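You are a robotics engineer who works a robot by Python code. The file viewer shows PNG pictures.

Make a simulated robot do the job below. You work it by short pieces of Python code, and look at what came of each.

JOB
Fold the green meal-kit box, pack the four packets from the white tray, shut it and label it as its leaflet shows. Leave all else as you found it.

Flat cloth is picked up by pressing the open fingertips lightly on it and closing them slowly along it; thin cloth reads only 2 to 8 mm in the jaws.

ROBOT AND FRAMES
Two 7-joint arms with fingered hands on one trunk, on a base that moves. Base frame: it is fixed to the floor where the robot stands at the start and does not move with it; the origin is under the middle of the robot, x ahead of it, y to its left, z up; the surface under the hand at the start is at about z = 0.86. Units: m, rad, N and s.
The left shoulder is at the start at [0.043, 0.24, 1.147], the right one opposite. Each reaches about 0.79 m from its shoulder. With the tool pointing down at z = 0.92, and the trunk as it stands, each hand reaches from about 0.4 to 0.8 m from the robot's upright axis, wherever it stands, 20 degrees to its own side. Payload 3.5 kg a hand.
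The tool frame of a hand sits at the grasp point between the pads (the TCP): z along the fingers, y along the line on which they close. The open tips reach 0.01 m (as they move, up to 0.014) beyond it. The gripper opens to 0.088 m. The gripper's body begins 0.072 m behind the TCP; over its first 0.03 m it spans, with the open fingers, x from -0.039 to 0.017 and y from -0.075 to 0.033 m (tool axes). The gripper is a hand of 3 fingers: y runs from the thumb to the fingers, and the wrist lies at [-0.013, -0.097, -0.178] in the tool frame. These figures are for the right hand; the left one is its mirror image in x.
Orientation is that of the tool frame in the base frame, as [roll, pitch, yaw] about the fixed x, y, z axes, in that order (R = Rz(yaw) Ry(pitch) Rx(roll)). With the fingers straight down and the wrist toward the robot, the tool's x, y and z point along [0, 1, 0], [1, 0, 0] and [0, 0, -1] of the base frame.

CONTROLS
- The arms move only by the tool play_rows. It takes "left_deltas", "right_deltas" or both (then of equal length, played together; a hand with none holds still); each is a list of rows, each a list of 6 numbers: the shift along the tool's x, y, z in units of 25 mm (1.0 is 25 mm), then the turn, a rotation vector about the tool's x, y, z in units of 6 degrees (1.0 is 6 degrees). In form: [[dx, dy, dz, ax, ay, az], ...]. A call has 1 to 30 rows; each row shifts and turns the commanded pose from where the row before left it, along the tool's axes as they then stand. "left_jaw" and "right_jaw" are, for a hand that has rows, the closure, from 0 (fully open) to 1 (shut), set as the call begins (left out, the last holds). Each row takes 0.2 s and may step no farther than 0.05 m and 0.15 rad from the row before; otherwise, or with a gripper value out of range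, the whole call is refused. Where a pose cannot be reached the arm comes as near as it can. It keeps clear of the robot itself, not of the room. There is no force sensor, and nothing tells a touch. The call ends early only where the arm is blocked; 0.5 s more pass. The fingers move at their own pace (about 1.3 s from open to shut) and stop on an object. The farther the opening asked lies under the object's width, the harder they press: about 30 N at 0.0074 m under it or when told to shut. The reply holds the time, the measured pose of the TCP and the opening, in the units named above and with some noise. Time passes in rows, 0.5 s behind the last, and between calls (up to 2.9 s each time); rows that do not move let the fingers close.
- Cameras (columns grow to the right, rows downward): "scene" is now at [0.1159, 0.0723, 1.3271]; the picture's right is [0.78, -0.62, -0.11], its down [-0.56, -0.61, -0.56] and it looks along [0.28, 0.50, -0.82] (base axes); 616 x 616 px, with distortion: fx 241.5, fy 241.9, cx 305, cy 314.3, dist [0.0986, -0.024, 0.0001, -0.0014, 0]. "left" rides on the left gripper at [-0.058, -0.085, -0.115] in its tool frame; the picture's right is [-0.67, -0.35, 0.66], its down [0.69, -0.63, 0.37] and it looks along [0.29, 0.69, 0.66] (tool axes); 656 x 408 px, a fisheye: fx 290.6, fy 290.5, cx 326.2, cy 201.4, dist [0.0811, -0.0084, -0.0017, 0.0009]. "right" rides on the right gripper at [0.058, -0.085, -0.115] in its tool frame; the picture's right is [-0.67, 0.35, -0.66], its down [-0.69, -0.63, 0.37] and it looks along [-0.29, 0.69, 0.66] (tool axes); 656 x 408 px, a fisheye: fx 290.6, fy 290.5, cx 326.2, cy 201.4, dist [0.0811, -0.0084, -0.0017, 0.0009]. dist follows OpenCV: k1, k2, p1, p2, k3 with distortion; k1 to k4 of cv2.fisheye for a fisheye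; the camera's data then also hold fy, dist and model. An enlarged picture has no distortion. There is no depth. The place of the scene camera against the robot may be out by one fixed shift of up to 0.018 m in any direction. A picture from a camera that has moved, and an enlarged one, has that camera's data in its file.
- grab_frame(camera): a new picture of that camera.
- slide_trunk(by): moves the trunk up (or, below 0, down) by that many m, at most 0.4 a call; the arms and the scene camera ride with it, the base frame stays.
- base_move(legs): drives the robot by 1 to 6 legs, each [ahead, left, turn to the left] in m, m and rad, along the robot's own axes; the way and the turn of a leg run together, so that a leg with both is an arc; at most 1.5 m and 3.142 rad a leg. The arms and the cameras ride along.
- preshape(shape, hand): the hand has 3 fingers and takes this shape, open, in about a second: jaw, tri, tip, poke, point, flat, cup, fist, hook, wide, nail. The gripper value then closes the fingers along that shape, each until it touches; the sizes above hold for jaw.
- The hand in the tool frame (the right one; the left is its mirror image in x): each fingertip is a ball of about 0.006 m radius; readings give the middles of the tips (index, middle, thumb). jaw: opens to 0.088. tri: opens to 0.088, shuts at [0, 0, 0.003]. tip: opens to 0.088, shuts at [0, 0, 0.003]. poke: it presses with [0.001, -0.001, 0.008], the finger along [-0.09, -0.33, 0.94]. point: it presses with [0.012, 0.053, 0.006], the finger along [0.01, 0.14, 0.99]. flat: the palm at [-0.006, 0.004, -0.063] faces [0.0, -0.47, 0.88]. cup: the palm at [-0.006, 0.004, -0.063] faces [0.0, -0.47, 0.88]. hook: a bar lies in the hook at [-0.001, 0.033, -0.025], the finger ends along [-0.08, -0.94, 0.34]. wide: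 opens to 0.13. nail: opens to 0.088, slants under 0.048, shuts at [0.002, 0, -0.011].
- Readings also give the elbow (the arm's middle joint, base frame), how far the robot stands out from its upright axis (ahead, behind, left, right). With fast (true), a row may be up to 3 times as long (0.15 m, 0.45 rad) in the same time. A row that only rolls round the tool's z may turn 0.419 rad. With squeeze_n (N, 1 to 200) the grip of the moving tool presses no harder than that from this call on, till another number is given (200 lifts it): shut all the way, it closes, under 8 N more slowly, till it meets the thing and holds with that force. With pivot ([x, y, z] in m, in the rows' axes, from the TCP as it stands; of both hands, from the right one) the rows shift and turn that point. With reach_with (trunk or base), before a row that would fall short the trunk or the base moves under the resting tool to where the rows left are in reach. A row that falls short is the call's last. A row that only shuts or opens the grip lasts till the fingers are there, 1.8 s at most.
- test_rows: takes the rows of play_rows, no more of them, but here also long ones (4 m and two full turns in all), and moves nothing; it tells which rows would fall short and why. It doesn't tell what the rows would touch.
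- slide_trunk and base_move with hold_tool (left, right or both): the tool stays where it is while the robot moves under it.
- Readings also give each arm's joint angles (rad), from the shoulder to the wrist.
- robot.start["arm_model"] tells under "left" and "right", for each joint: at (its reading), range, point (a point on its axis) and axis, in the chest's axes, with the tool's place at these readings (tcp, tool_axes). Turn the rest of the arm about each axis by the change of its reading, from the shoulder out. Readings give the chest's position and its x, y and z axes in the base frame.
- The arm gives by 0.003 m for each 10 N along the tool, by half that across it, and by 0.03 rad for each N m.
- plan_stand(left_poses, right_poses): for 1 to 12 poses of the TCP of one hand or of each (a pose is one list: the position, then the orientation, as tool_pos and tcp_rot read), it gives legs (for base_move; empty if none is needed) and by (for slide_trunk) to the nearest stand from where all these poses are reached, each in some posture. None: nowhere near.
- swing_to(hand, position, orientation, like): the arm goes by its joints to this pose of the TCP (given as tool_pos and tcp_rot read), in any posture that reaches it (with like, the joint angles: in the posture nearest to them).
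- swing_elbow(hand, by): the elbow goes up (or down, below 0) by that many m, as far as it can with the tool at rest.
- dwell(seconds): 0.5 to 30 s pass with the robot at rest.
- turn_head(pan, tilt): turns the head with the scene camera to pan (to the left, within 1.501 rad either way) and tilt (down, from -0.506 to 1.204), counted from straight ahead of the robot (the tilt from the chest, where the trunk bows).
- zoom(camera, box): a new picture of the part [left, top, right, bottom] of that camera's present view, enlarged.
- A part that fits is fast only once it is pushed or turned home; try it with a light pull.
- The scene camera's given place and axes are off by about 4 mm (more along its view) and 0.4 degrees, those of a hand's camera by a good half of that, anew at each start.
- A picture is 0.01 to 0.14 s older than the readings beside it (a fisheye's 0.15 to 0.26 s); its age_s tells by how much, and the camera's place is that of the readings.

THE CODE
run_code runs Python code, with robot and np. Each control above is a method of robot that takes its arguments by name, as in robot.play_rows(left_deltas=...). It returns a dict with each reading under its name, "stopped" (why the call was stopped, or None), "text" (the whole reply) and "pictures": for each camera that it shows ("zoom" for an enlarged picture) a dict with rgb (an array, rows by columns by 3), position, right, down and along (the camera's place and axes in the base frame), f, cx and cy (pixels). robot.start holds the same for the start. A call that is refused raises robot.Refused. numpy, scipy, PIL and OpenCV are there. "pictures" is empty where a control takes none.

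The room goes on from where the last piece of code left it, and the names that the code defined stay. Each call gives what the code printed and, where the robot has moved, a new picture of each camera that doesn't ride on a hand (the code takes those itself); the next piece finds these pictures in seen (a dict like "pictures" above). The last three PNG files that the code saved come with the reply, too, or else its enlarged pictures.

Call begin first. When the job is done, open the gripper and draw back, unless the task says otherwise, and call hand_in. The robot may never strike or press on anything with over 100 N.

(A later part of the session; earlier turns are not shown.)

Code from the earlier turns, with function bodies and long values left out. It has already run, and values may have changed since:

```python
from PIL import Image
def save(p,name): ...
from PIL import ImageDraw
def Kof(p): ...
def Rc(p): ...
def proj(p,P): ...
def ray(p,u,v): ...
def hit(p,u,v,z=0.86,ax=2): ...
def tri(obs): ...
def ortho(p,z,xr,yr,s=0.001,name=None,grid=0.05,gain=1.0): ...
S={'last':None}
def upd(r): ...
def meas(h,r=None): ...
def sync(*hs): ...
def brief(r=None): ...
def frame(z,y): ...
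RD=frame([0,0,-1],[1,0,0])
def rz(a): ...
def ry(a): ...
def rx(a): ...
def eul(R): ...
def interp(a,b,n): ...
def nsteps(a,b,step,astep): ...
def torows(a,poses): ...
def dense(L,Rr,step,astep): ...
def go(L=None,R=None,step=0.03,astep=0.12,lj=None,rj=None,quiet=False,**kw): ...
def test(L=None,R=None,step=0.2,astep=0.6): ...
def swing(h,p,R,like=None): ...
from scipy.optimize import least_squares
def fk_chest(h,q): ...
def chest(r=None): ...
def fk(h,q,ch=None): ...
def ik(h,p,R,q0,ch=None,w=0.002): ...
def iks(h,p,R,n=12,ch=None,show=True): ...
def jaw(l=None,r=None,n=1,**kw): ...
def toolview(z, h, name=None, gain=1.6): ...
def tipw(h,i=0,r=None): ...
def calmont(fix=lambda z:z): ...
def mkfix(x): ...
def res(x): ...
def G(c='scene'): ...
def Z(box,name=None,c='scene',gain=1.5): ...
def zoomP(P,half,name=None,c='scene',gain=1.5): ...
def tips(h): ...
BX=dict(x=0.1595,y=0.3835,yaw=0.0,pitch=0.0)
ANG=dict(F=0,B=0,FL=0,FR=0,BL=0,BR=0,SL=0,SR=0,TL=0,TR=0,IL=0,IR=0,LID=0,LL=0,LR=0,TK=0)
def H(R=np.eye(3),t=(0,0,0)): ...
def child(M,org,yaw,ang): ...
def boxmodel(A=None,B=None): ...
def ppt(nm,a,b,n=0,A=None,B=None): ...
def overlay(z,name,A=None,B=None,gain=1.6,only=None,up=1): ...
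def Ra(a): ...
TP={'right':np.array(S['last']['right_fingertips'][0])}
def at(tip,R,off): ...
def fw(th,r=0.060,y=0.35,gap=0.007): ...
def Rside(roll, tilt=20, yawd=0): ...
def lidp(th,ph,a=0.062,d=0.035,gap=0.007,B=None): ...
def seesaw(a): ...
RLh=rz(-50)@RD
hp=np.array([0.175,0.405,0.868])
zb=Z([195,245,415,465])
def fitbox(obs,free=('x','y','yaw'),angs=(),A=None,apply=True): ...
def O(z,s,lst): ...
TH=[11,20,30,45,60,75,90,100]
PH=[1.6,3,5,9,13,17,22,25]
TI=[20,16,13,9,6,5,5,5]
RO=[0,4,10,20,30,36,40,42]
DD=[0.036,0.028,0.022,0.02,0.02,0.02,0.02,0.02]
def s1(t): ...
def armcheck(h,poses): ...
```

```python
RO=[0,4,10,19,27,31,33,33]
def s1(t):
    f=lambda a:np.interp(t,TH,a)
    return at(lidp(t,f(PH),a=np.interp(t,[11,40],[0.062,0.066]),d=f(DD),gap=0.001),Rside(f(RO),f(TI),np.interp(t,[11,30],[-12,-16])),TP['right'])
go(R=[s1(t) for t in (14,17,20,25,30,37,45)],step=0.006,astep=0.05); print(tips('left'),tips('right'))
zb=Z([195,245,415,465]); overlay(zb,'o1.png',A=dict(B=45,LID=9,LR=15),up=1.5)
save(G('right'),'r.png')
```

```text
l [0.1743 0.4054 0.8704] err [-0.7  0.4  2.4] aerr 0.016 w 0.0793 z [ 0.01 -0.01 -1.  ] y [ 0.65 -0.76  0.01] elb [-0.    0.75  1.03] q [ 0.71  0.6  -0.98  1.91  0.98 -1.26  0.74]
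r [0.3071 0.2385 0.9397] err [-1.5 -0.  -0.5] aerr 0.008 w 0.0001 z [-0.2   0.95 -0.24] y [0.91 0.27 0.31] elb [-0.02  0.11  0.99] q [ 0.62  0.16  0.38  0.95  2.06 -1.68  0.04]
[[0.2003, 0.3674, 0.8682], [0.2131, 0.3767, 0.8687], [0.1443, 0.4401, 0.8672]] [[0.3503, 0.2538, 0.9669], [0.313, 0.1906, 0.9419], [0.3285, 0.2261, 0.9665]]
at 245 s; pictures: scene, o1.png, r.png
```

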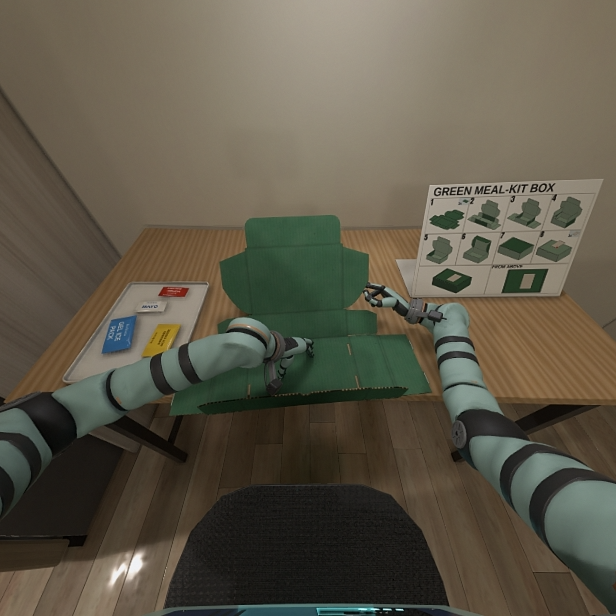

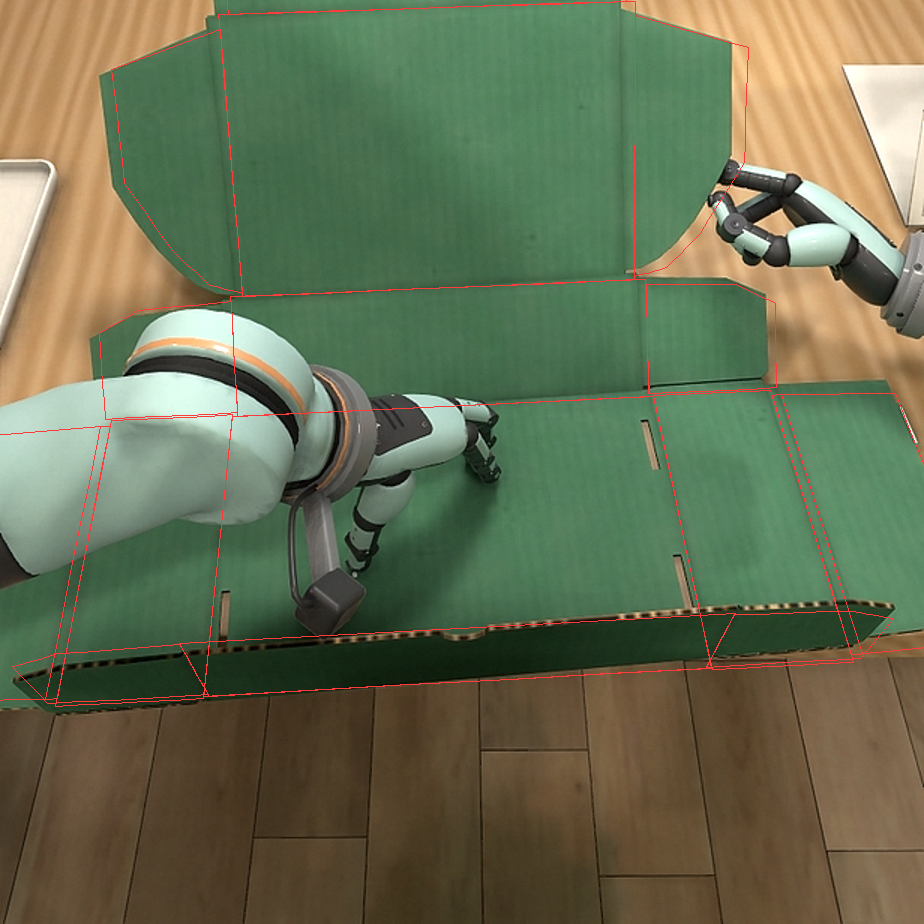

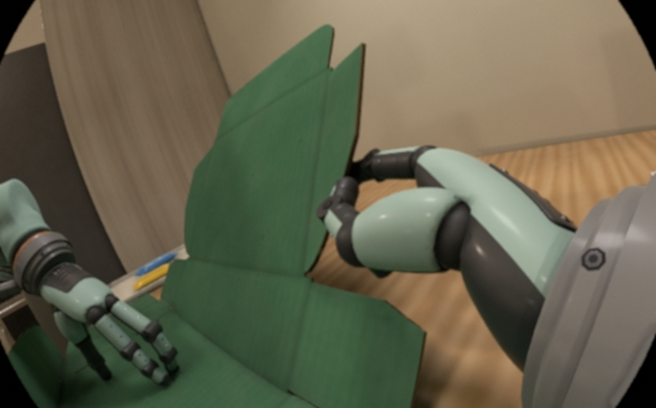

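```python
fitbox(O(zb,1.5,[('base',0.0635,-0.1275,645,421),('base',0.0285,-0.1275,656,469),('base',-0.0285,-0.1275,677,556),('base',-0.0285,0.1275,226,592),('LID',0.169,-0.1225,621,2),('LID',0.169,0.1225,206,17),('LID',0,-0.1225,627,273),('LR',0.065,0.14,732,44)]),angs=('B','LID','LR'),A=dict(B=45))
go(L=[(hp+[0,0,-0.002],RLh)],quiet=True)
go(R=[s1(t) for t in (48,52,58,65,72,80)],step=0.006,astep=0.05); print(tips('left'),tips('right'))
zb=Z([175,205,435,465]); overlay(zb,'o1.png',A=dict(B=80,LID=18,LR=15),up=1.5)
save(G('right'),'r.png')
```

```text
{'x': 0.167, 'y': 0.3895, 'yaw': 4.3456} {'B': 41.2, 'LID': 13.6, 'LR': 10.1} res mm [ 0.6 -0.1  0.9  0.2  0.6  0.3 -1.3 -0.3  0.4 -2.1  0.6  1.  -1.9  0.8
  0.1 -0.4]
l [0.1737 0.4036 0.8727] err [-1.3 -1.4  6.7] aerr 0.021 w 0.0771 z [ 0.02 -0.01 -1.  ] y [ 0.64 -0.77  0.02] elb [-0.01  0.75  1.04] q [ 0.71  0.6  -0.98  1.91  0.98 -1.25  0.73]
r [0.2287 0.236  0.965 ] err [-3.8 -2.6  0.4] aerr 0.009 w 0.0001 z [-0.18  0.96 -0.21] y [0.82 0.27 0.5 ] elb [-0.1   0.09  0.95] q [ 0.34  0.2   0.2   1.35  2.32 -1.61 -0.04]
[[0.1994, 0.3654, 0.8709], [0.2097, 0.3755, 0.8699], [0.1461, 0.4365, 0.869]] [[0.2664, 0.2509, 1.0028], [0.2358, 0.1883, 0.9654], [0.2456, 0.2216, 0.9956]]
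at 250 s; pictures: scene, o1.png, r.png
```

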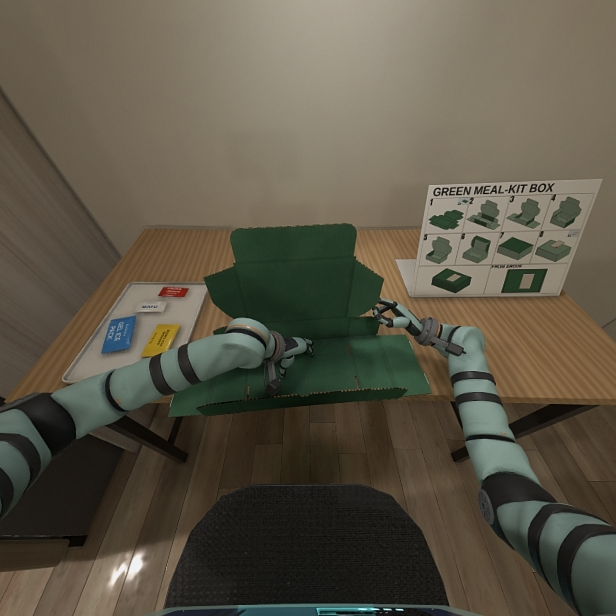

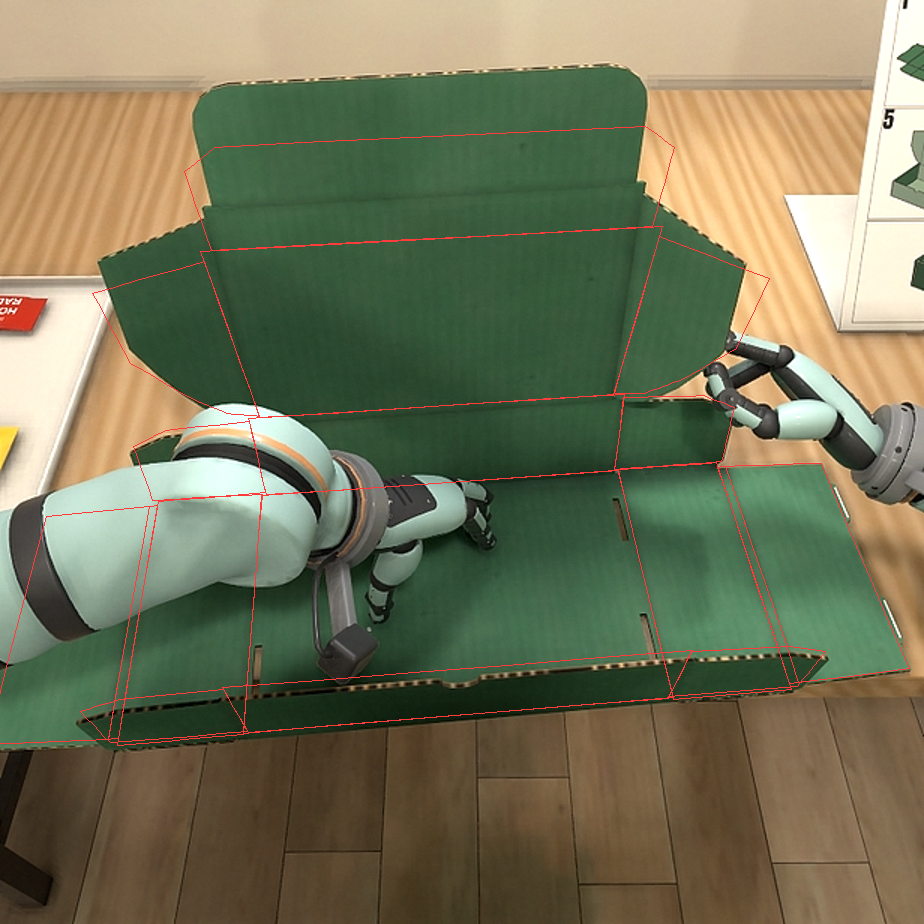

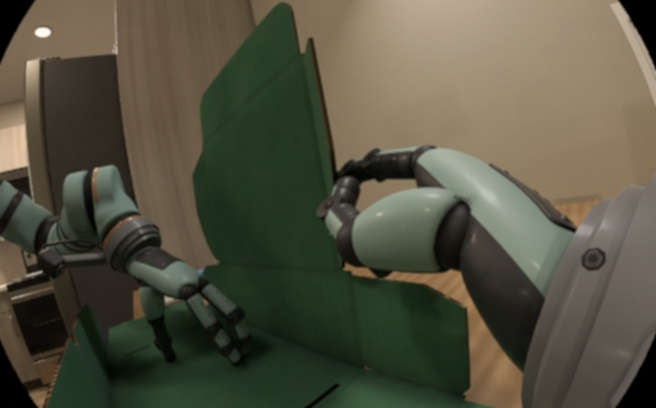

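```python
TH=[11,20,30,45,60,75,90,100,115]; PH=[1.6,3,5,9,13,17,19,19,19]; TI=[20,16,13,9,6,5,6,8,10]; RO=[0,4,10,19,27,31,34,36,36]; DD=[0.036,0.028,0.022,0.02,0.02,0.02,0.022,0.024,0.025]
go(R=[s1(t) for t in (85,90,95,100,104)],step=0.006,astep=0.05); print(tips('left'),tips('right'))
zb=Z([175,205,435,465]); overlay(zb,'o1.png',A=dict(B=104,LID=14,LR=15),up=1.5)
save(G('right'),'r.png')
```

```text
l [0.1717 0.4029 0.8718] err [-3.3 -2.1  5.8] aerr 0.018 w 0.0738 z [ 0.01 -0.01 -1.  ] y [ 0.64 -0.77  0.02] elb [-0.01  0.75  1.04] q [ 0.71  0.6  -0.98  1.91  0.99 -1.25  0.72]
r [0.1755 0.2276 0.9543] err [-3.2 -1.7  2.7] aerr 0.006 w 0.0001 z [-0.13  0.95 -0.28] y [0.78 0.27 0.57] elb [-0.16  0.07  0.94] q [ 0.15  0.22  0.17  1.56  2.34 -1.57 -0.13]
[[0.1972, 0.3646, 0.8698], [0.2076, 0.374, 0.8695], [0.1448, 0.4354, 0.8688]] [[0.2106, 0.2438, 0.9931], [0.1811, 0.1798, 0.9576], [0.1885, 0.2157, 0.9859]]
at 253 s; pictures: scene, o1.png, r.png
```

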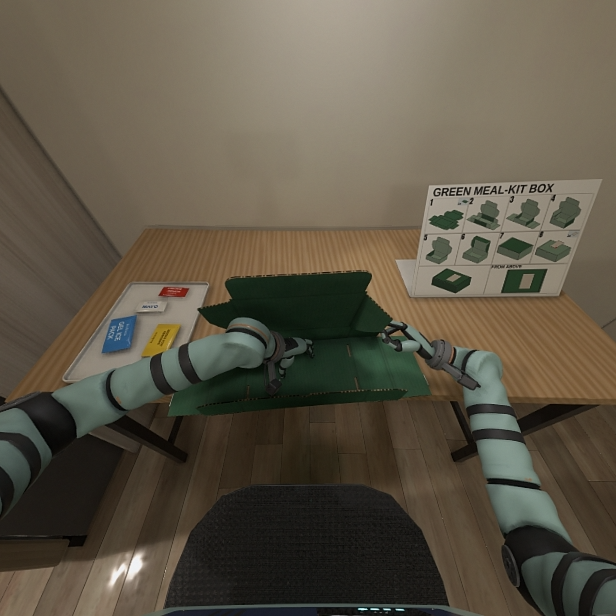

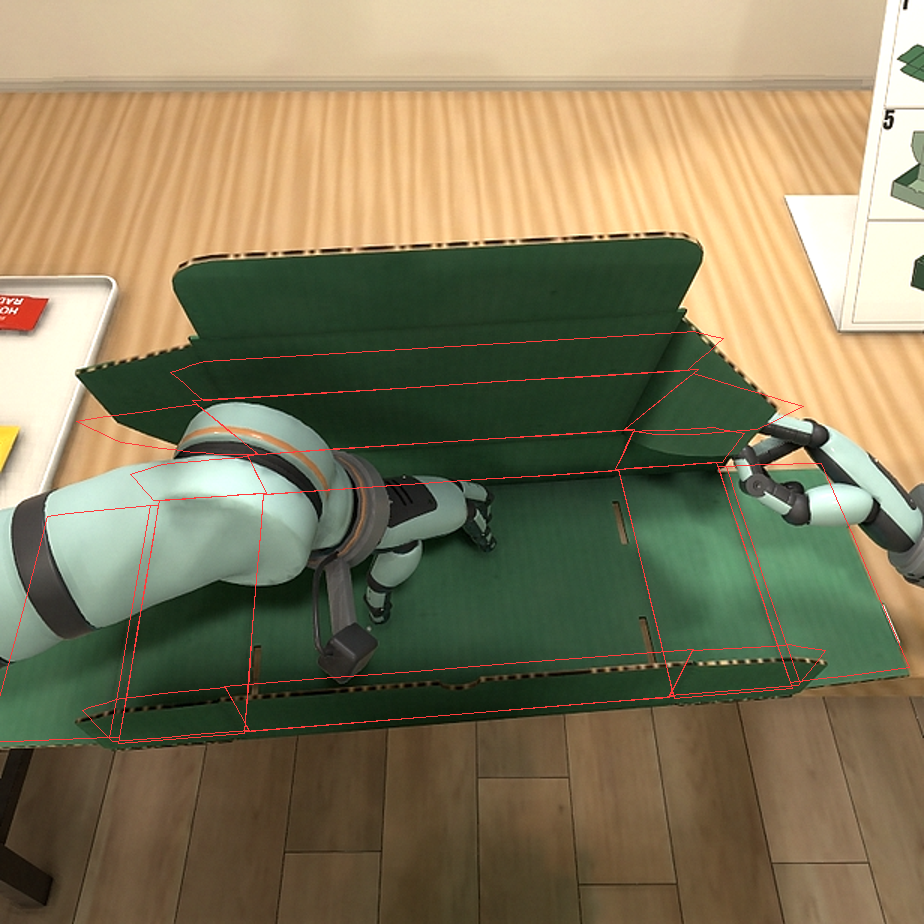

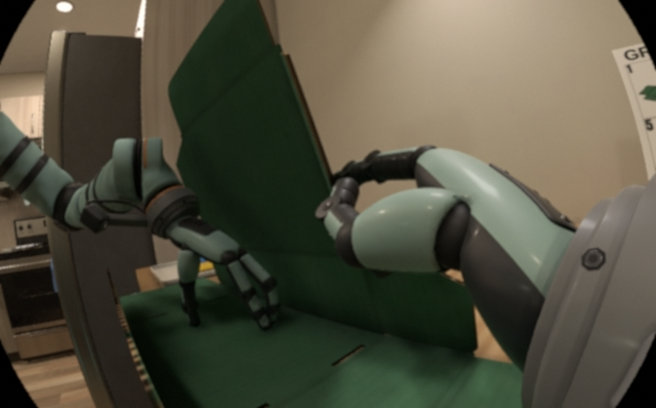

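```python
pr=G('right')
fitbox(O(zb,1.5,[('base',0.0635,-0.1275,616,502),('base',0.0285,-0.1275,623,544),('base',-0.0285,-0.1275,642,617),('base',-0.0285,0.1275,257,647),('LID',0.169,-0.1225,683,311),('LID',0.169,0.1225,190,339),('LR',0.065,0.14,776,408),('LL',0.065,-0.14,78,372),('F',0.074,0.13,686,661),('F',0.074,-0.13,222,700)])+[(pr,'B',0.075,-0.13,366,270),(pr,'BR',0.082,0.002,477,351)],angs=('B','LID','LR','F'),A=dict(B=104))
go(R=[s1(t) for t in (100,90,80,70,60)],step=0.008,astep=0.05,quiet=True)
zb=Z([175,205,435,465]); overlay(zb,'o1.png',A=dict(B=65,LID=0,LR=3),up=1.5)
save(G('right'),'r.png')
```

```text
{'x': 0.1639, 'y': 0.3907, 'yaw': 4.1161} {'B': 105.9, 'LID': -0.7, 'LR': 43.6, 'F': 85.2} res mm [ 0.9 -1.3  2.7 -1.7  1.3 -0.7  0.2 -1.9  1.6 -0.6 -0.  -0.8  1.   0.7
 -1.1  0.1  4.4  0.4 -1.1 -1.4 -8.4 -9.2 -3.1 -0.8]
at 257 s; pictures: scene, o1.png, r.png
```

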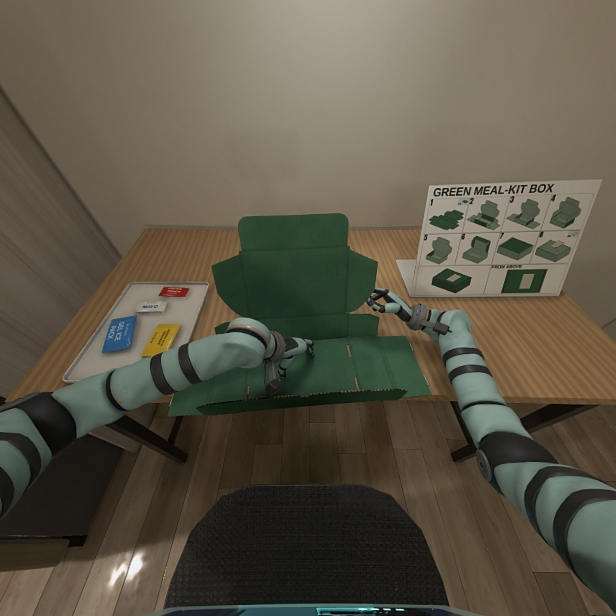

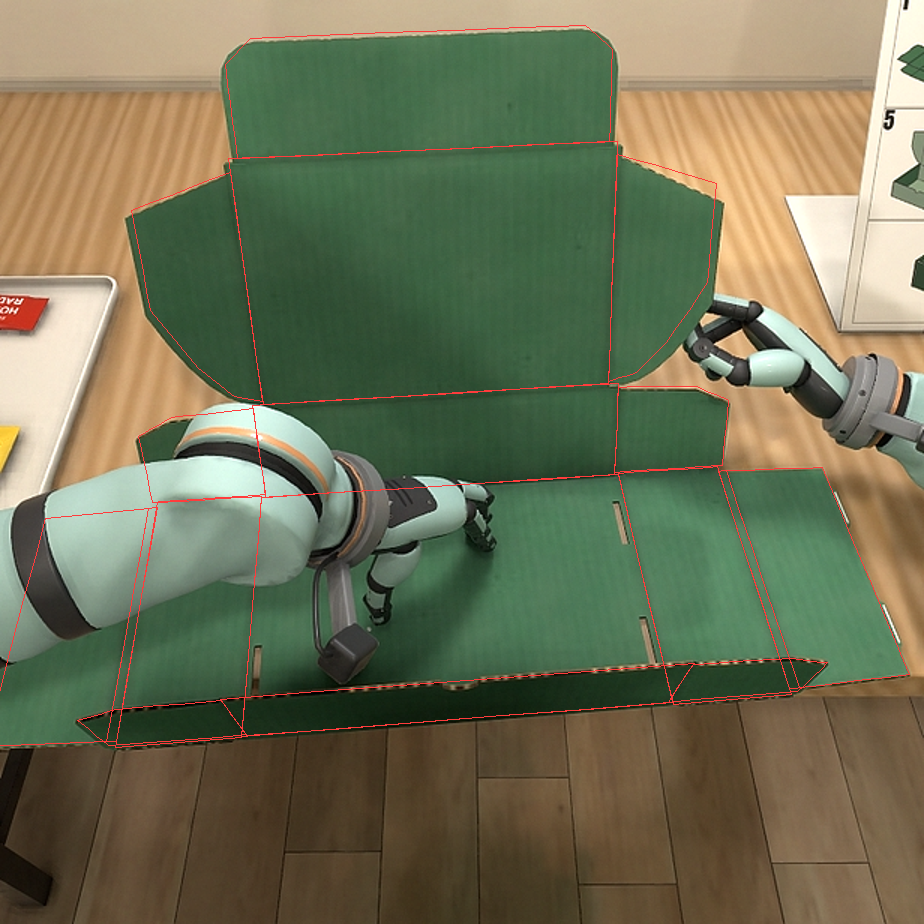

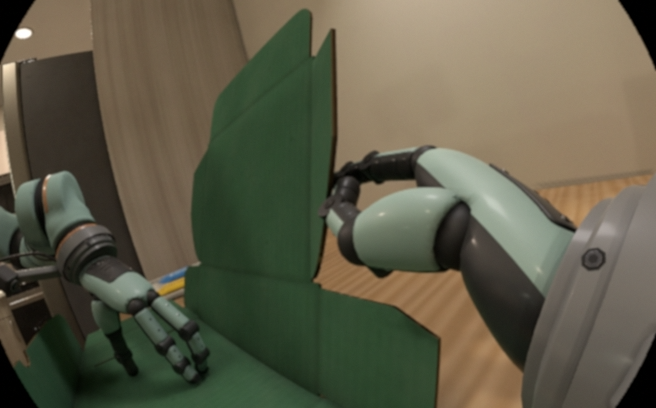

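```python
ANG.update(B=64,LID=2,LR=15)
RLh2=rz(-12)@frame([np.sin(np.radians(12)),0,-np.cos(np.radians(12))],[1,0,0])
hp2=np.array([0.148,0.39,0.868])
armcheck('left',[(hp+[0,0,0.03],RLh),(hp2+[0,0,0.03],RLh2)])
go(L=[(hp+[0,0,0.025],RLh)],quiet=True); jaw(l=0.97)
go(L=[(hp2+[0.01,0,0.028],rz(-25)@RD),(hp2+[0,0,0.02],RLh2)],step=0.015,astep=0.08); print(tips('left'))
go(L=[(hp2+[0,0,-0.0005],RLh2)],step=0.004); print(tips('left'))
zb=Z([175,205,435,465]); overlay(zb,'o1.png',up=1.5)
save(G('right'),'r.png')
```

```text
[0.175 0.405 0.898] e 0.0000 q [ 0.76  0.62 -0.96  1.93  1.07 -1.32  0.76] elb [0.   0.75 1.05] wr [0.122 0.487 1.076] [0.144 0.462 1.032]
[0.148 0.39  0.898] e 0.0000 q [ 0.4   0.3  -0.9   2.09  0.35 -1.77  1.42] elb [-0.09  0.68  0.96] wr [0.022 0.43  1.052] [0.062 0.421 1.016]
l [0.145  0.3903 0.889 ] err [-3.   0.3  1. ] aerr 0.005 w 0.0027 z [ 0.2  -0.05 -0.98] y [ 0.96 -0.21  0.21] elb [-0.06  0.7   0.98] q [ 0.51  0.39 -1.04  2.09  0.41 -1.8   1.62]
r [0.2773 0.2405 0.9544] err [-2.3 -2.6 -1.9] aerr 0.009 w 0.0001 z [-0.2   0.96 -0.22] y [0.85 0.28 0.44] elb [-0.05  0.07  0.97] q [ 0.5   0.26  0.13  1.09  2.34 -1.55 -0.1 ]
[[0.1517, 0.3839, 0.8862], [0.155, 0.398, 0.8873], [0.1382, 0.392, 0.8847]]
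l [0.1449 0.3888 0.8736] err [-3.1 -1.2  6.1] aerr 0.006 w 0.0031 z [ 0.2  -0.05 -0.98] y [ 0.96 -0.21  0.21] elb [-0.06  0.7   0.97] q [ 0.51  0.4  -1.06  2.05  0.37 -1.74  1.62]
r [0.2748 0.2418 0.9554] err [-4.8 -1.3 -0.9] aerr 0.010 w 0.0001 z [-0.2   0.96 -0.22] y [0.85 0.28 0.44] elb [-0.05  0.08  0.98] q [ 0.5   0.26  0.13  1.08  2.35 -1.56 -0.1 ]
[[0.1516, 0.3824, 0.8708], [0.1549, 0.3965, 0.8719], [0.1391, 0.3899, 0.8706]]
at 266 s; pictures: scene, o1.png, r.png
```

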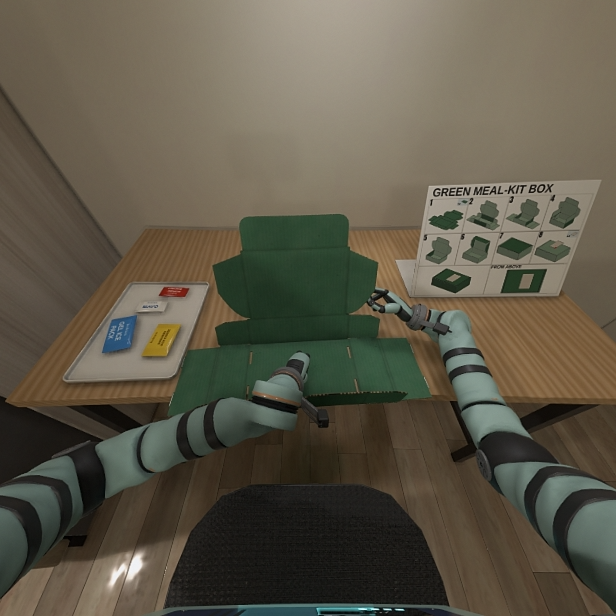

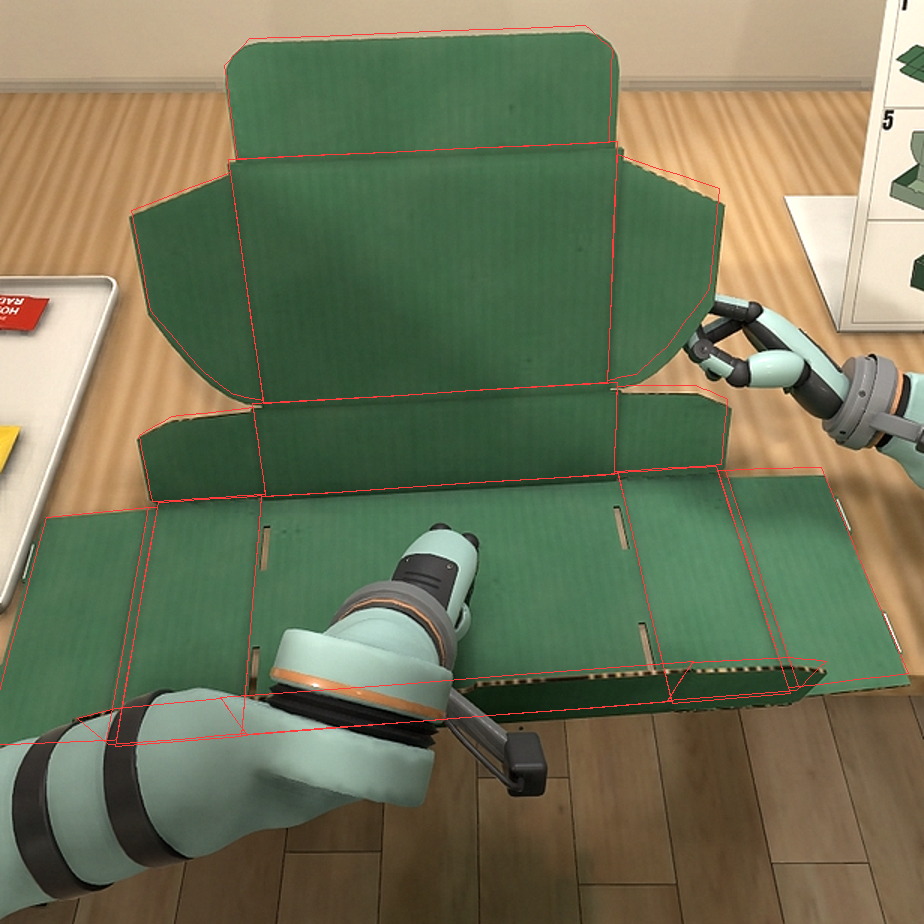

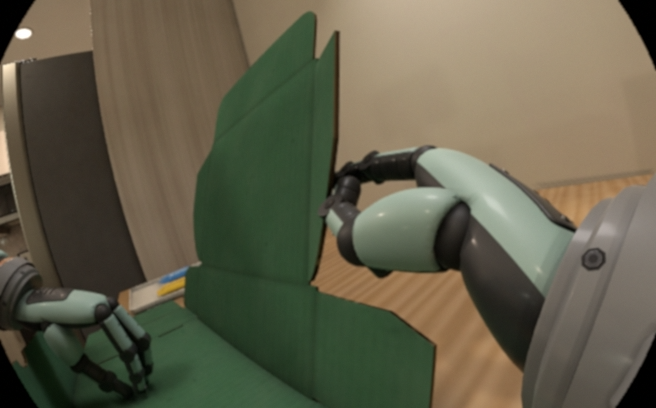

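```python
BX.update(x=0.1615,y=0.3905,yaw=3.7)
def s2(t,d=0.012):
    f=lambda a:np.interp(t,[60,80,100,120,140],a)
    return at(lidp(t,5,a=0.066,d=d,gap=0.002),Rside(f([27,31,32,27,20]),f([7,7,12,19,27]),f([-16,-16,-16,-14,-12])),TP['right'])
armcheck('right',[s2(t) for t in (65,80,100,120,135)])
go(R=[s2(t) for t in (68,75,85,95,105,112,120)],step=0.006,astep=0.05); print(tips('left'),tips('right'))
zb=Z([175,225,435,485]); overlay(zb,'o1.png',A=dict(B=120,LID=5,LR=25),up=1.5)
pr=G('right'); overlay(pr,'r.png',A=dict(B=120,LID=5,LR=25),up=1.5)
```

```text
[0.275 0.249 0.957] e 0.0000 q [ 0.49  0.25  0.12  1.13  2.3  -1.51 -0.11] elb [-0.05  0.08  0.97] wr [0.232 0.052 0.944] [0.252 0.103 0.949]
[0.241 0.247 0.965] e 0.0000 q [ 0.37  0.24  0.12  1.33  2.29 -1.5  -0.09] elb [-0.09  0.07  0.96] wr [0.199 0.049 0.95 ] [0.219 0.1   0.956]
[0.193 0.243 0.964] e 0.0000 q [ 0.19  0.23  0.12  1.6   2.2  -1.45 -0.06] elb [-0.14  0.07  0.94] wr [0.142 0.047 0.961] [0.164 0.097 0.964]
[0.144 0.24  0.949] e 0.0000 q [-0.01  0.21  0.12  1.85  2.03 -1.37  0.03] elb [-0.21  0.07  0.93] wr [0.077 0.05  0.966] [0.103 0.098 0.964]
[0.113 0.239 0.93 ] e 0.0000 q [-0.15  0.19  0.11  1.98  1.88 -1.34  0.09] elb [-0.25  0.08  0.93] wr [0.035 0.055 0.968] [0.064 0.101 0.959]
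l [0.144  0.3906 0.8744] err [-4.   0.6  6.9] aerr 0.007 w 0.0038 z [ 0.21 -0.05 -0.98] y [ 0.96 -0.2   0.21] elb [-0.05  0.7   0.98] q [ 0.52  0.41 -1.07  2.06  0.38 -1.74  1.64]
r [0.1413 0.2388 0.949 ] err [-3.1 -1.6 -0.3] aerr 0.005 w 0.0001 z [-0.05  0.92 -0.4 ] y [0.86 0.24 0.44] elb [-0.21  0.07  0.93] q [-0.03  0.23  0.12  1.86  2.04 -1.36  0.01]
[[0.1507, 0.3842, 0.8716], [0.154, 0.3983, 0.8727], [0.1364, 0.3917, 0.8705]] [[0.1816, 0.255, 0.9823], [0.1417, 0.1915, 0.9587], [0.1572, 0.2278, 0.9819]]
at 272 s; pictures: scene, o1.png, r.png
```

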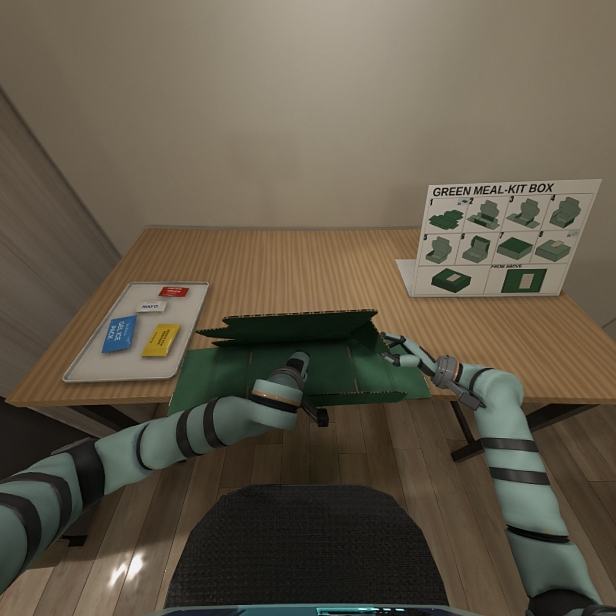

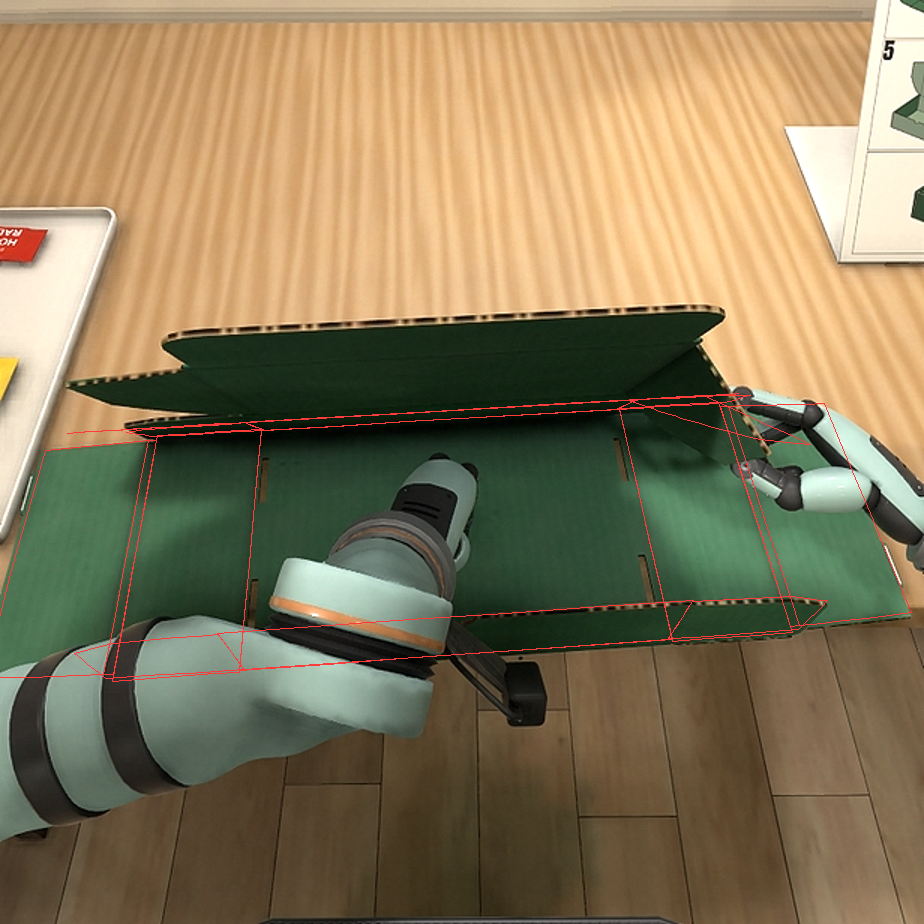

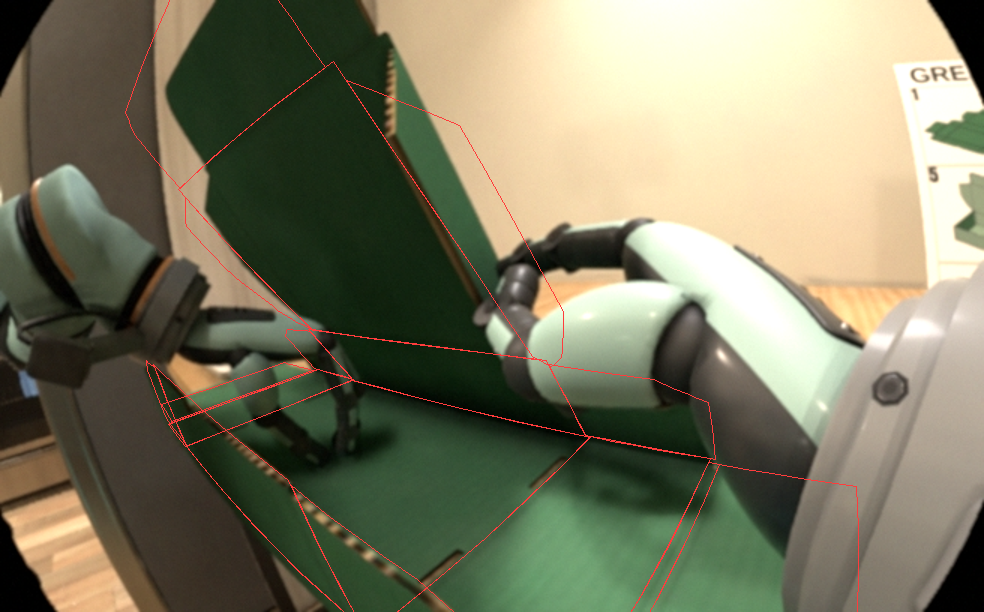

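```python
go(R=[s2(t,0.014) for t in (112,105,95,85,75,68)]+[s2(64,0.03),s2(62,0.09)],step=0.008,astep=0.05)
def handmodel(shape,c=0.0,h='right'):
    sx=1 if h=='right' else -1
    K=dict(
     jaw0=dict(T=[(0.006,-0.028,-0.0725),(0.004,-0.039,-0.0475),(0.002,-0.048,-0.02),(0.001,-0.050,0.001)],I=[(0.006,0.039,-0.036),(0.005,0.047,-0.013),(0.005,0.049,0.002)],M=[(-0.011,0.053,-0.0375),(-0.010,0.056,-0.0125),(-0.009,0.05,0.003)]),
     jaw6=dict(T=[(0.006,-0.027,-0.0725),(0.004,-0.036,-0.0475),(0.002,-0.033,-0.018),(0.0,-0.024,0.002)],I=[(0.006,0.036,-0.034),(0.005,0.031,-0.011),(0.005,0.022,0.003)],M=[(-0.011,0.044,-0.032),(-0.010,0.035,-0.009),(-0.009,0.022,0.003)]),
     jaw1=dict(T=[(0.006,-0.023,-0.07),(0.004,-0.024,-0.0465),(0.002,-0.0147,-0.0175),(0.0,-0.006,0.002)],I=[(0.006,0.013,-0.035),(0.006,0.007,-0.0125),(0.006,0.004,0.003)],M=[(-0.011,0.026,-0.028),(-0.010,0.013,-0.0085),(-0.009,0.003,0.003)]),
     point=dict(T=[(0.012,-0.02,-0.0725),(0.014,-0.017,-0.0475),(0.015,0.007,-0.0285),(0.0154,0.026,-0.022)],I=[(0.010,0.038,-0.036),(0.011,0.046,-0.014),(0.012,0.051,0.001)],M=[(-0.011,0.017,-0.026),(-0.009,-0.005,-0.028),(-0.008,-0.006,-0.047)]),
     poke=dict(T=[(0.008,-0.03,-0.07),(0.008,-0.041,-0.0485),(0.007,-0.019,-0.027),(0.005,-0.002,-0.034)],I=[(0.005,0.013,-0.0345),(0.003,0.005,-0.0125),(0.002,-0.001,0.003)],M=[(-0.011,0.026,-0.028),(-0.009,0.002,-0.028),(-0.007,-0.004,-0.039)]))
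    if shape=='jaw':
        k={f:np.array([[np.interp(c,[0,0.6,1],[K[n][f][i][j] for n in('jaw0','jaw6','jaw1')]) for j in range(3)] for i in range(len(K['jaw0'][f]))]) for f in 'TIM'}
    else: k={f:np.array(K[shape][f]) for f in 'TIM'}
    out=[]
    def seg(a,b,ra,rb,nm,n=4):
        for t in np.linspace(0,1,n,endpoint=False): out.append((np.array(a)*(1-t)+np.array(b)*t,ra*(1-t)+rb*t,nm))
    seg((0.004,-0.023,-0.0915),k['T'][0],0.011,0.013,'tbase',2); seg(k['T'][0],k['T'][1],0.013,0.009,'tbase',3); seg(k['T'][1],k['T'][2],0.009,0.008,'thumb'); seg(k['T'][2],k['T'][3],0.008,0.006,'thumb',2); out.append((k['T'][3],0.006,'Ttip'))
    for f,kn in(('I',(0.007,0.025,-0.074)),('M',(-0.013,0.027,-0.072))):
        seg(kn,k[f][0],0.008,0.0075,f); seg(k[f][0],k[f][1],0.0075,0.007,f,3); seg(k[f][1],k[f][2],0.007,0.006,f,1); out.append((k[f][2],0.006,f+'tip'))
    for x in(0.003,-0.012): seg((x-0.008,-0.05,-0.111),(x,0.025,-0.078),0.019,0.012,'palm',7)
    seg((-0.013,-0.066,-0.128),(-0.013,-0.097,-0.178),0.034,0.042,'wrist',3); out.append((np.array([-0.013,-0.097,-0.178]),0.045,'wrist'))
    seg((0.015,-0.07,-0.125),(0.06,-0.09,-0.122),0.008,0.008,'cam'); out.append((np.array([0.061,-0.091,-0.121]),0.02,'cam'))
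    return np.array([o[0] for o in out])*[sx,1,1],np.array([o[1] for o in out]),[o[2] for o in out]
def poly_dist(P,M,pts):
    Q=(P-M[:3,3])@M[:3,:3]; pts=np.array(pts,float); a=pts; b=np.roll(pts,-1,0); e=b-a
    w=Q[:,None,:2]-a[None]; t=np.clip((w*e).sum(2)/((e*e).sum(1)+1e-12),0,1); d2=((w-t[...,None]*e)**2).sum(2).min(1)
    cr=e[None,:,0]*w[...,1]-e[None,:,1]*w[...,0]; ins=(cr>=0).all(1)|(cr<=0).all(1)
    return np.sqrt(np.where(ins,0,d2)+Q[:,2]**2)-0.001
def clear(pose,hm,A=None,B=None,skip=(),skipp=(),top=3,P=None):
    C,rad,nm=hm; W=pose[0]+C@pose[1].T; o=[]; keep=np.array([n not in skip for n in nm])
    for pn,(M,pts) in (P or boxmodel(A,B)).items():
        if pn in skipp: continue
        d=np.where(keep,poly_dist(W,M,pts)-rad,9); i=d.argmin(); o.append((round(float(d[i]),4),pn,nm[i]))
    d=np.where(keep&(W[:,0]>0.101-rad),W[:,2]-rad-0.861,9); i=d.argmin(); o.append((round(float(d[i]),4),'table',nm[i]))
    return sorted(o)[:top]
def drawhand(z,name,h,hm,gain=1.6):
    I=Image.fromarray(np.clip(z['rgb']*gain,0,255).astype(np.uint8)); D=ImageDraw.Draw(I); p,R=meas(h); W=p+hm[0]@R.T
    for w,r_,uv in zip(W,hm[1],proj(z,W)):
        q=r_*z['f']/((w-z['position'])@z['along']); D.ellipse([uv[0]-q,uv[1]-q,uv[0]+q,uv[1]+q],outline=(255,255,0))
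    I.save(name)
drawhand(zoomP(meas('right')[0]+[-0.02,-0.07,0],70),'z1.png','right',handmodel('point'))
zb=Z([175,205,435,465]); overlay(zb,'o1.png',A=dict(B=73,LID=0,LR=40),up=1.5)
pr=G('right'); overlay(pr,'r.png',A=dict(B=73,LID=0,LR=40),up=1.5)
```

```text
l [0.144  0.3905 0.8746] err [-4.   0.5  7.1] aerr 0.007 w 0.0028 z [ 0.21 -0.05 -0.98] y [ 0.96 -0.2   0.21] elb [-0.05  0.7   0.98] q [ 0.52  0.41 -1.07  2.06  0.38 -1.74  1.64]
r [0.2833 0.1719 0.9544] err [-2.8 -0.2 -0.1] aerr 0.004 w 0.0807 z [-0.19  0.95 -0.23] y [0.85 0.28 0.45] elb [-0.04  0.04  1.  ] q [ 0.55  0.39  0.18  0.92  2.48 -1.7  -0.11]
at 279 s; pictures: scene, z1.png, o1.png, r.png
```

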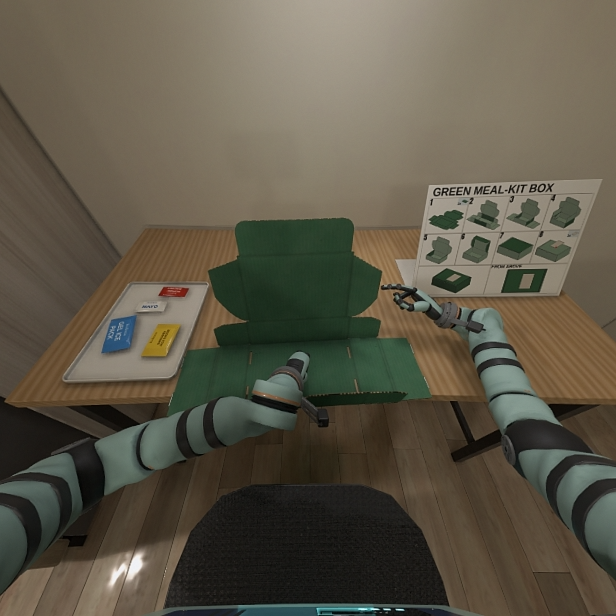

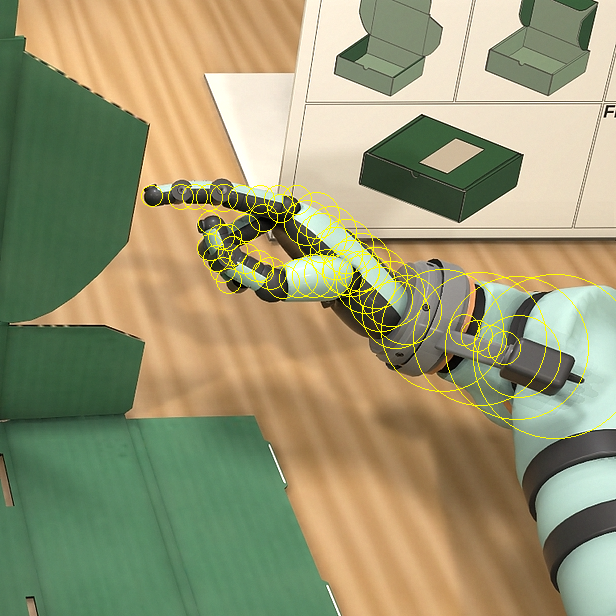

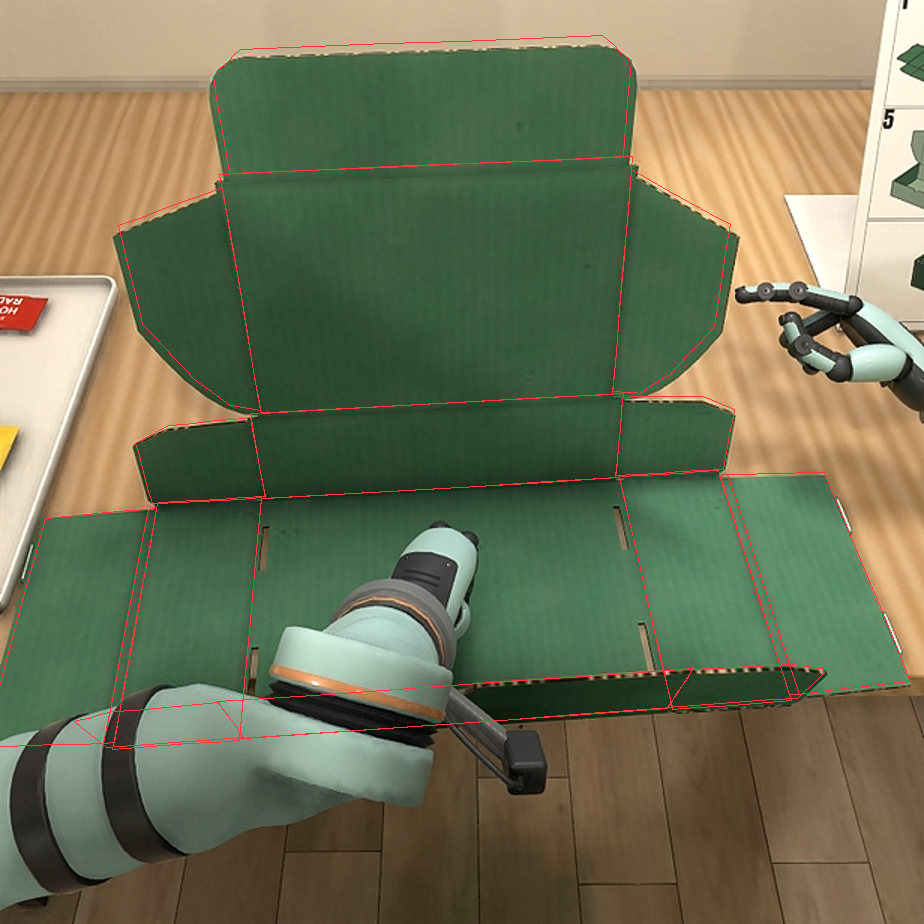

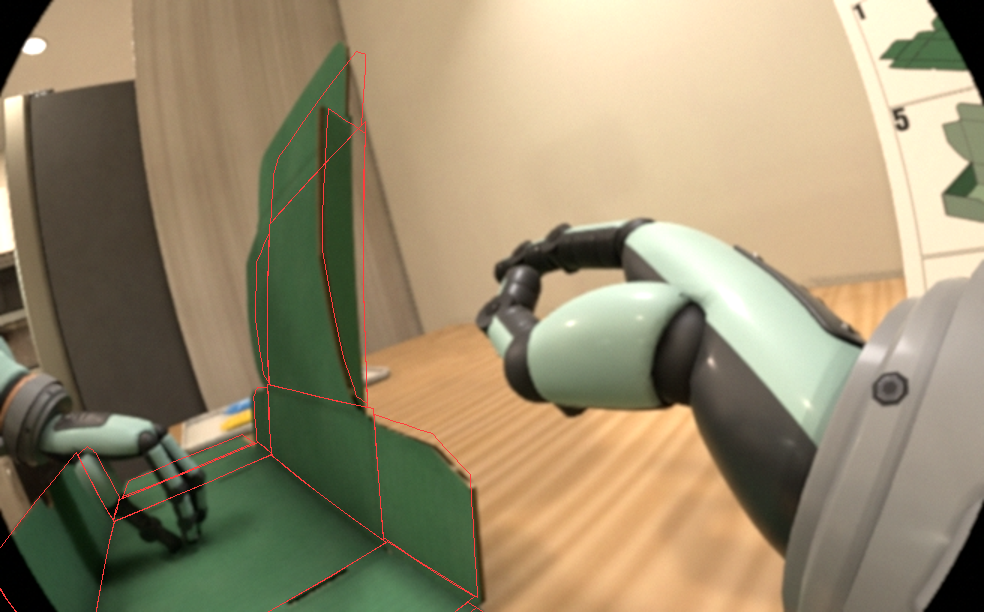

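```python
ANG.update(B=74,LID=2,LR=35)
HP=handmodel('point')
def Rhand(yaw,tilt,roll):
    # finger direction: yaw about vertical from +X, tilted down; roll about it (0: back of the finger up)
    z=np.array([np.cos(np.radians(yaw))*np.cos(np.radians(tilt)),np.sin(np.radians(yaw))*np.cos(np.radians(tilt)),-np.sin(np.radians(tilt))])
    y0=np.array([np.cos(np.radians(yaw))*np.sin(np.radians(tilt)),np.sin(np.radians(yaw))*np.sin(np.radians(tilt)),np.cos(np.radians(tilt))])
    return frame(z,y0)@rz(roll)
sh=fk('right',S['last']['right_joint angles'])[2][1]; print(sh)
for th in (70,100,136):
    A=dict(B=th,LID=2); P=boxmodel(A); tip=ppt('LID',0.03,-0.105,-0.007,A); res_=[]
    for yaw in range(70,171,10):
        for tilt in range(10,81,10):
            for roll in range(-60,91,15):
                R=Rhand(yaw,tilt,roll); pose=at(tip,R,TP['right']); cl=clear(pose,HP,skip=('Itip','I'),P=P,top=1)[0]
                w=pose[0]+R@np.array([-0.013,-0.097,-0.178])
                if cl[0]>0.004 and clear(pose,HP,skip=('Itip',),P=P,top=1)[0][0]>-0.001: res_.append((round(float(np.linalg.norm(w-sh)),3),yaw,tilt,roll,cl,np.round(w,2)))
    res_.sort(key=lambda r:r[0]); print(th,np.round(tip,3),len(res_))
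    for r_ in res_[:8]: print('  ',r_)
```

```text
[-0.20356653  0.14029769  1.22815037]
70 [0.297 0.294 0.959] 395
   (0.593, 120, 60, 30, (0.0048, 'LR', 'Ttip'), array([0.36, 0.08, 1.04]))
   (0.598, 140, 70, 45, (0.0043, 'LR', 'Ttip'), array([0.38, 0.11, 1.08]))
   (0.604, 130, 70, 30, (0.0061, 'LR', 'Ttip'), array([0.38, 0.11, 1.08]))
   (0.605, 140, 50, 60, (0.0045, 'LR', 'Ttip'), array([0.37, 0.08, 1.03]))
   (0.607, 140, 10, 90, (0.0042, 'LR', 'Ttip'), array([0.34, 0.06, 0.96]))
   (0.609, 120, 70, 15, (0.0076, 'LR', 'Ttip'), array([0.39, 0.11, 1.07]))
   (0.609, 130, 50, 45, (0.0059, 'LR', 'Ttip'), array([0.36, 0.08, 1.02]))
   (0.612, 120, 50, 30, (0.007, 'LR', 'Ttip'), array([0.36, 0.07, 1.  ]))
100 [0.243 0.291 0.967] 493
   (0.485, 90, 80, 0, (0.0045, 'LR', 'Ttip'), array([0.27, 0.11, 1.12]))
   (0.49, 130, 80, 45, (0.0043, 'LR', 'Ttip'), array([0.27, 0.12, 1.12]))
   (0.493, 80, 80, -15, (0.006, 'LR', 'Ttip'), array([0.28, 0.12, 1.12]))
   (0.496, 90, 70, 0, (0.0049, 'LR', 'Ttip'), array([0.27, 0.09, 1.08]))
   (0.496, 160, 80, 75, (0.005, 'LR', 'Ttip'), array([0.28, 0.13, 1.13]))
   (0.498, 80, 70, -15, (0.006, 'LR', 'Ttip'), array([0.27, 0.09, 1.09]))
   (0.499, 70, 70, -30, (0.0071, 'LR', 'Ttip'), array([0.28, 0.1 , 1.09]))
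   (0.499, 70, 80, -30, (0.0074, 'LR', 'Ttip'), array([0.28, 0.12, 1.12]))
136 [0.184 0.287 0.939] 466
   (0.354, 140, 80, 90, (0.0051, 'LID', 'Ttip'), array([0.13, 0.14, 1.11]))
   (0.364, 130, 80, 75, (0.0054, 'LID', 'Ttip'), array([0.14, 0.13, 1.1 ]))
   (0.37, 80, 80, 15, (0.0049, 'LID', 'Ttip'), array([0.14, 0.11, 1.09]))
   (0.373, 120, 80, 60, (0.006, 'LID', 'Ttip'), array([0.15, 0.12, 1.1 ]))
   (0.376, 130, 60, 90, (0.0056, 'LID', 'Ttip'), array([0.14, 0.11, 1.08]))
   (0.378, 70, 80, 0, (0.006, 'LR', 'Ttip'), array([0.15, 0.11, 1.09]))
   (0.38, 140, 70, 90, (0.0072, 'LID', 'Ttip'), array([0.15, 0.12, 1.1 ]))
   (0.38, 150, 80, 90, (0.0081, 'LID', 'Ttip'), array([0.16, 0.13, 1.11]))
at 279 s; pictures: none, as the robot has not moved
```

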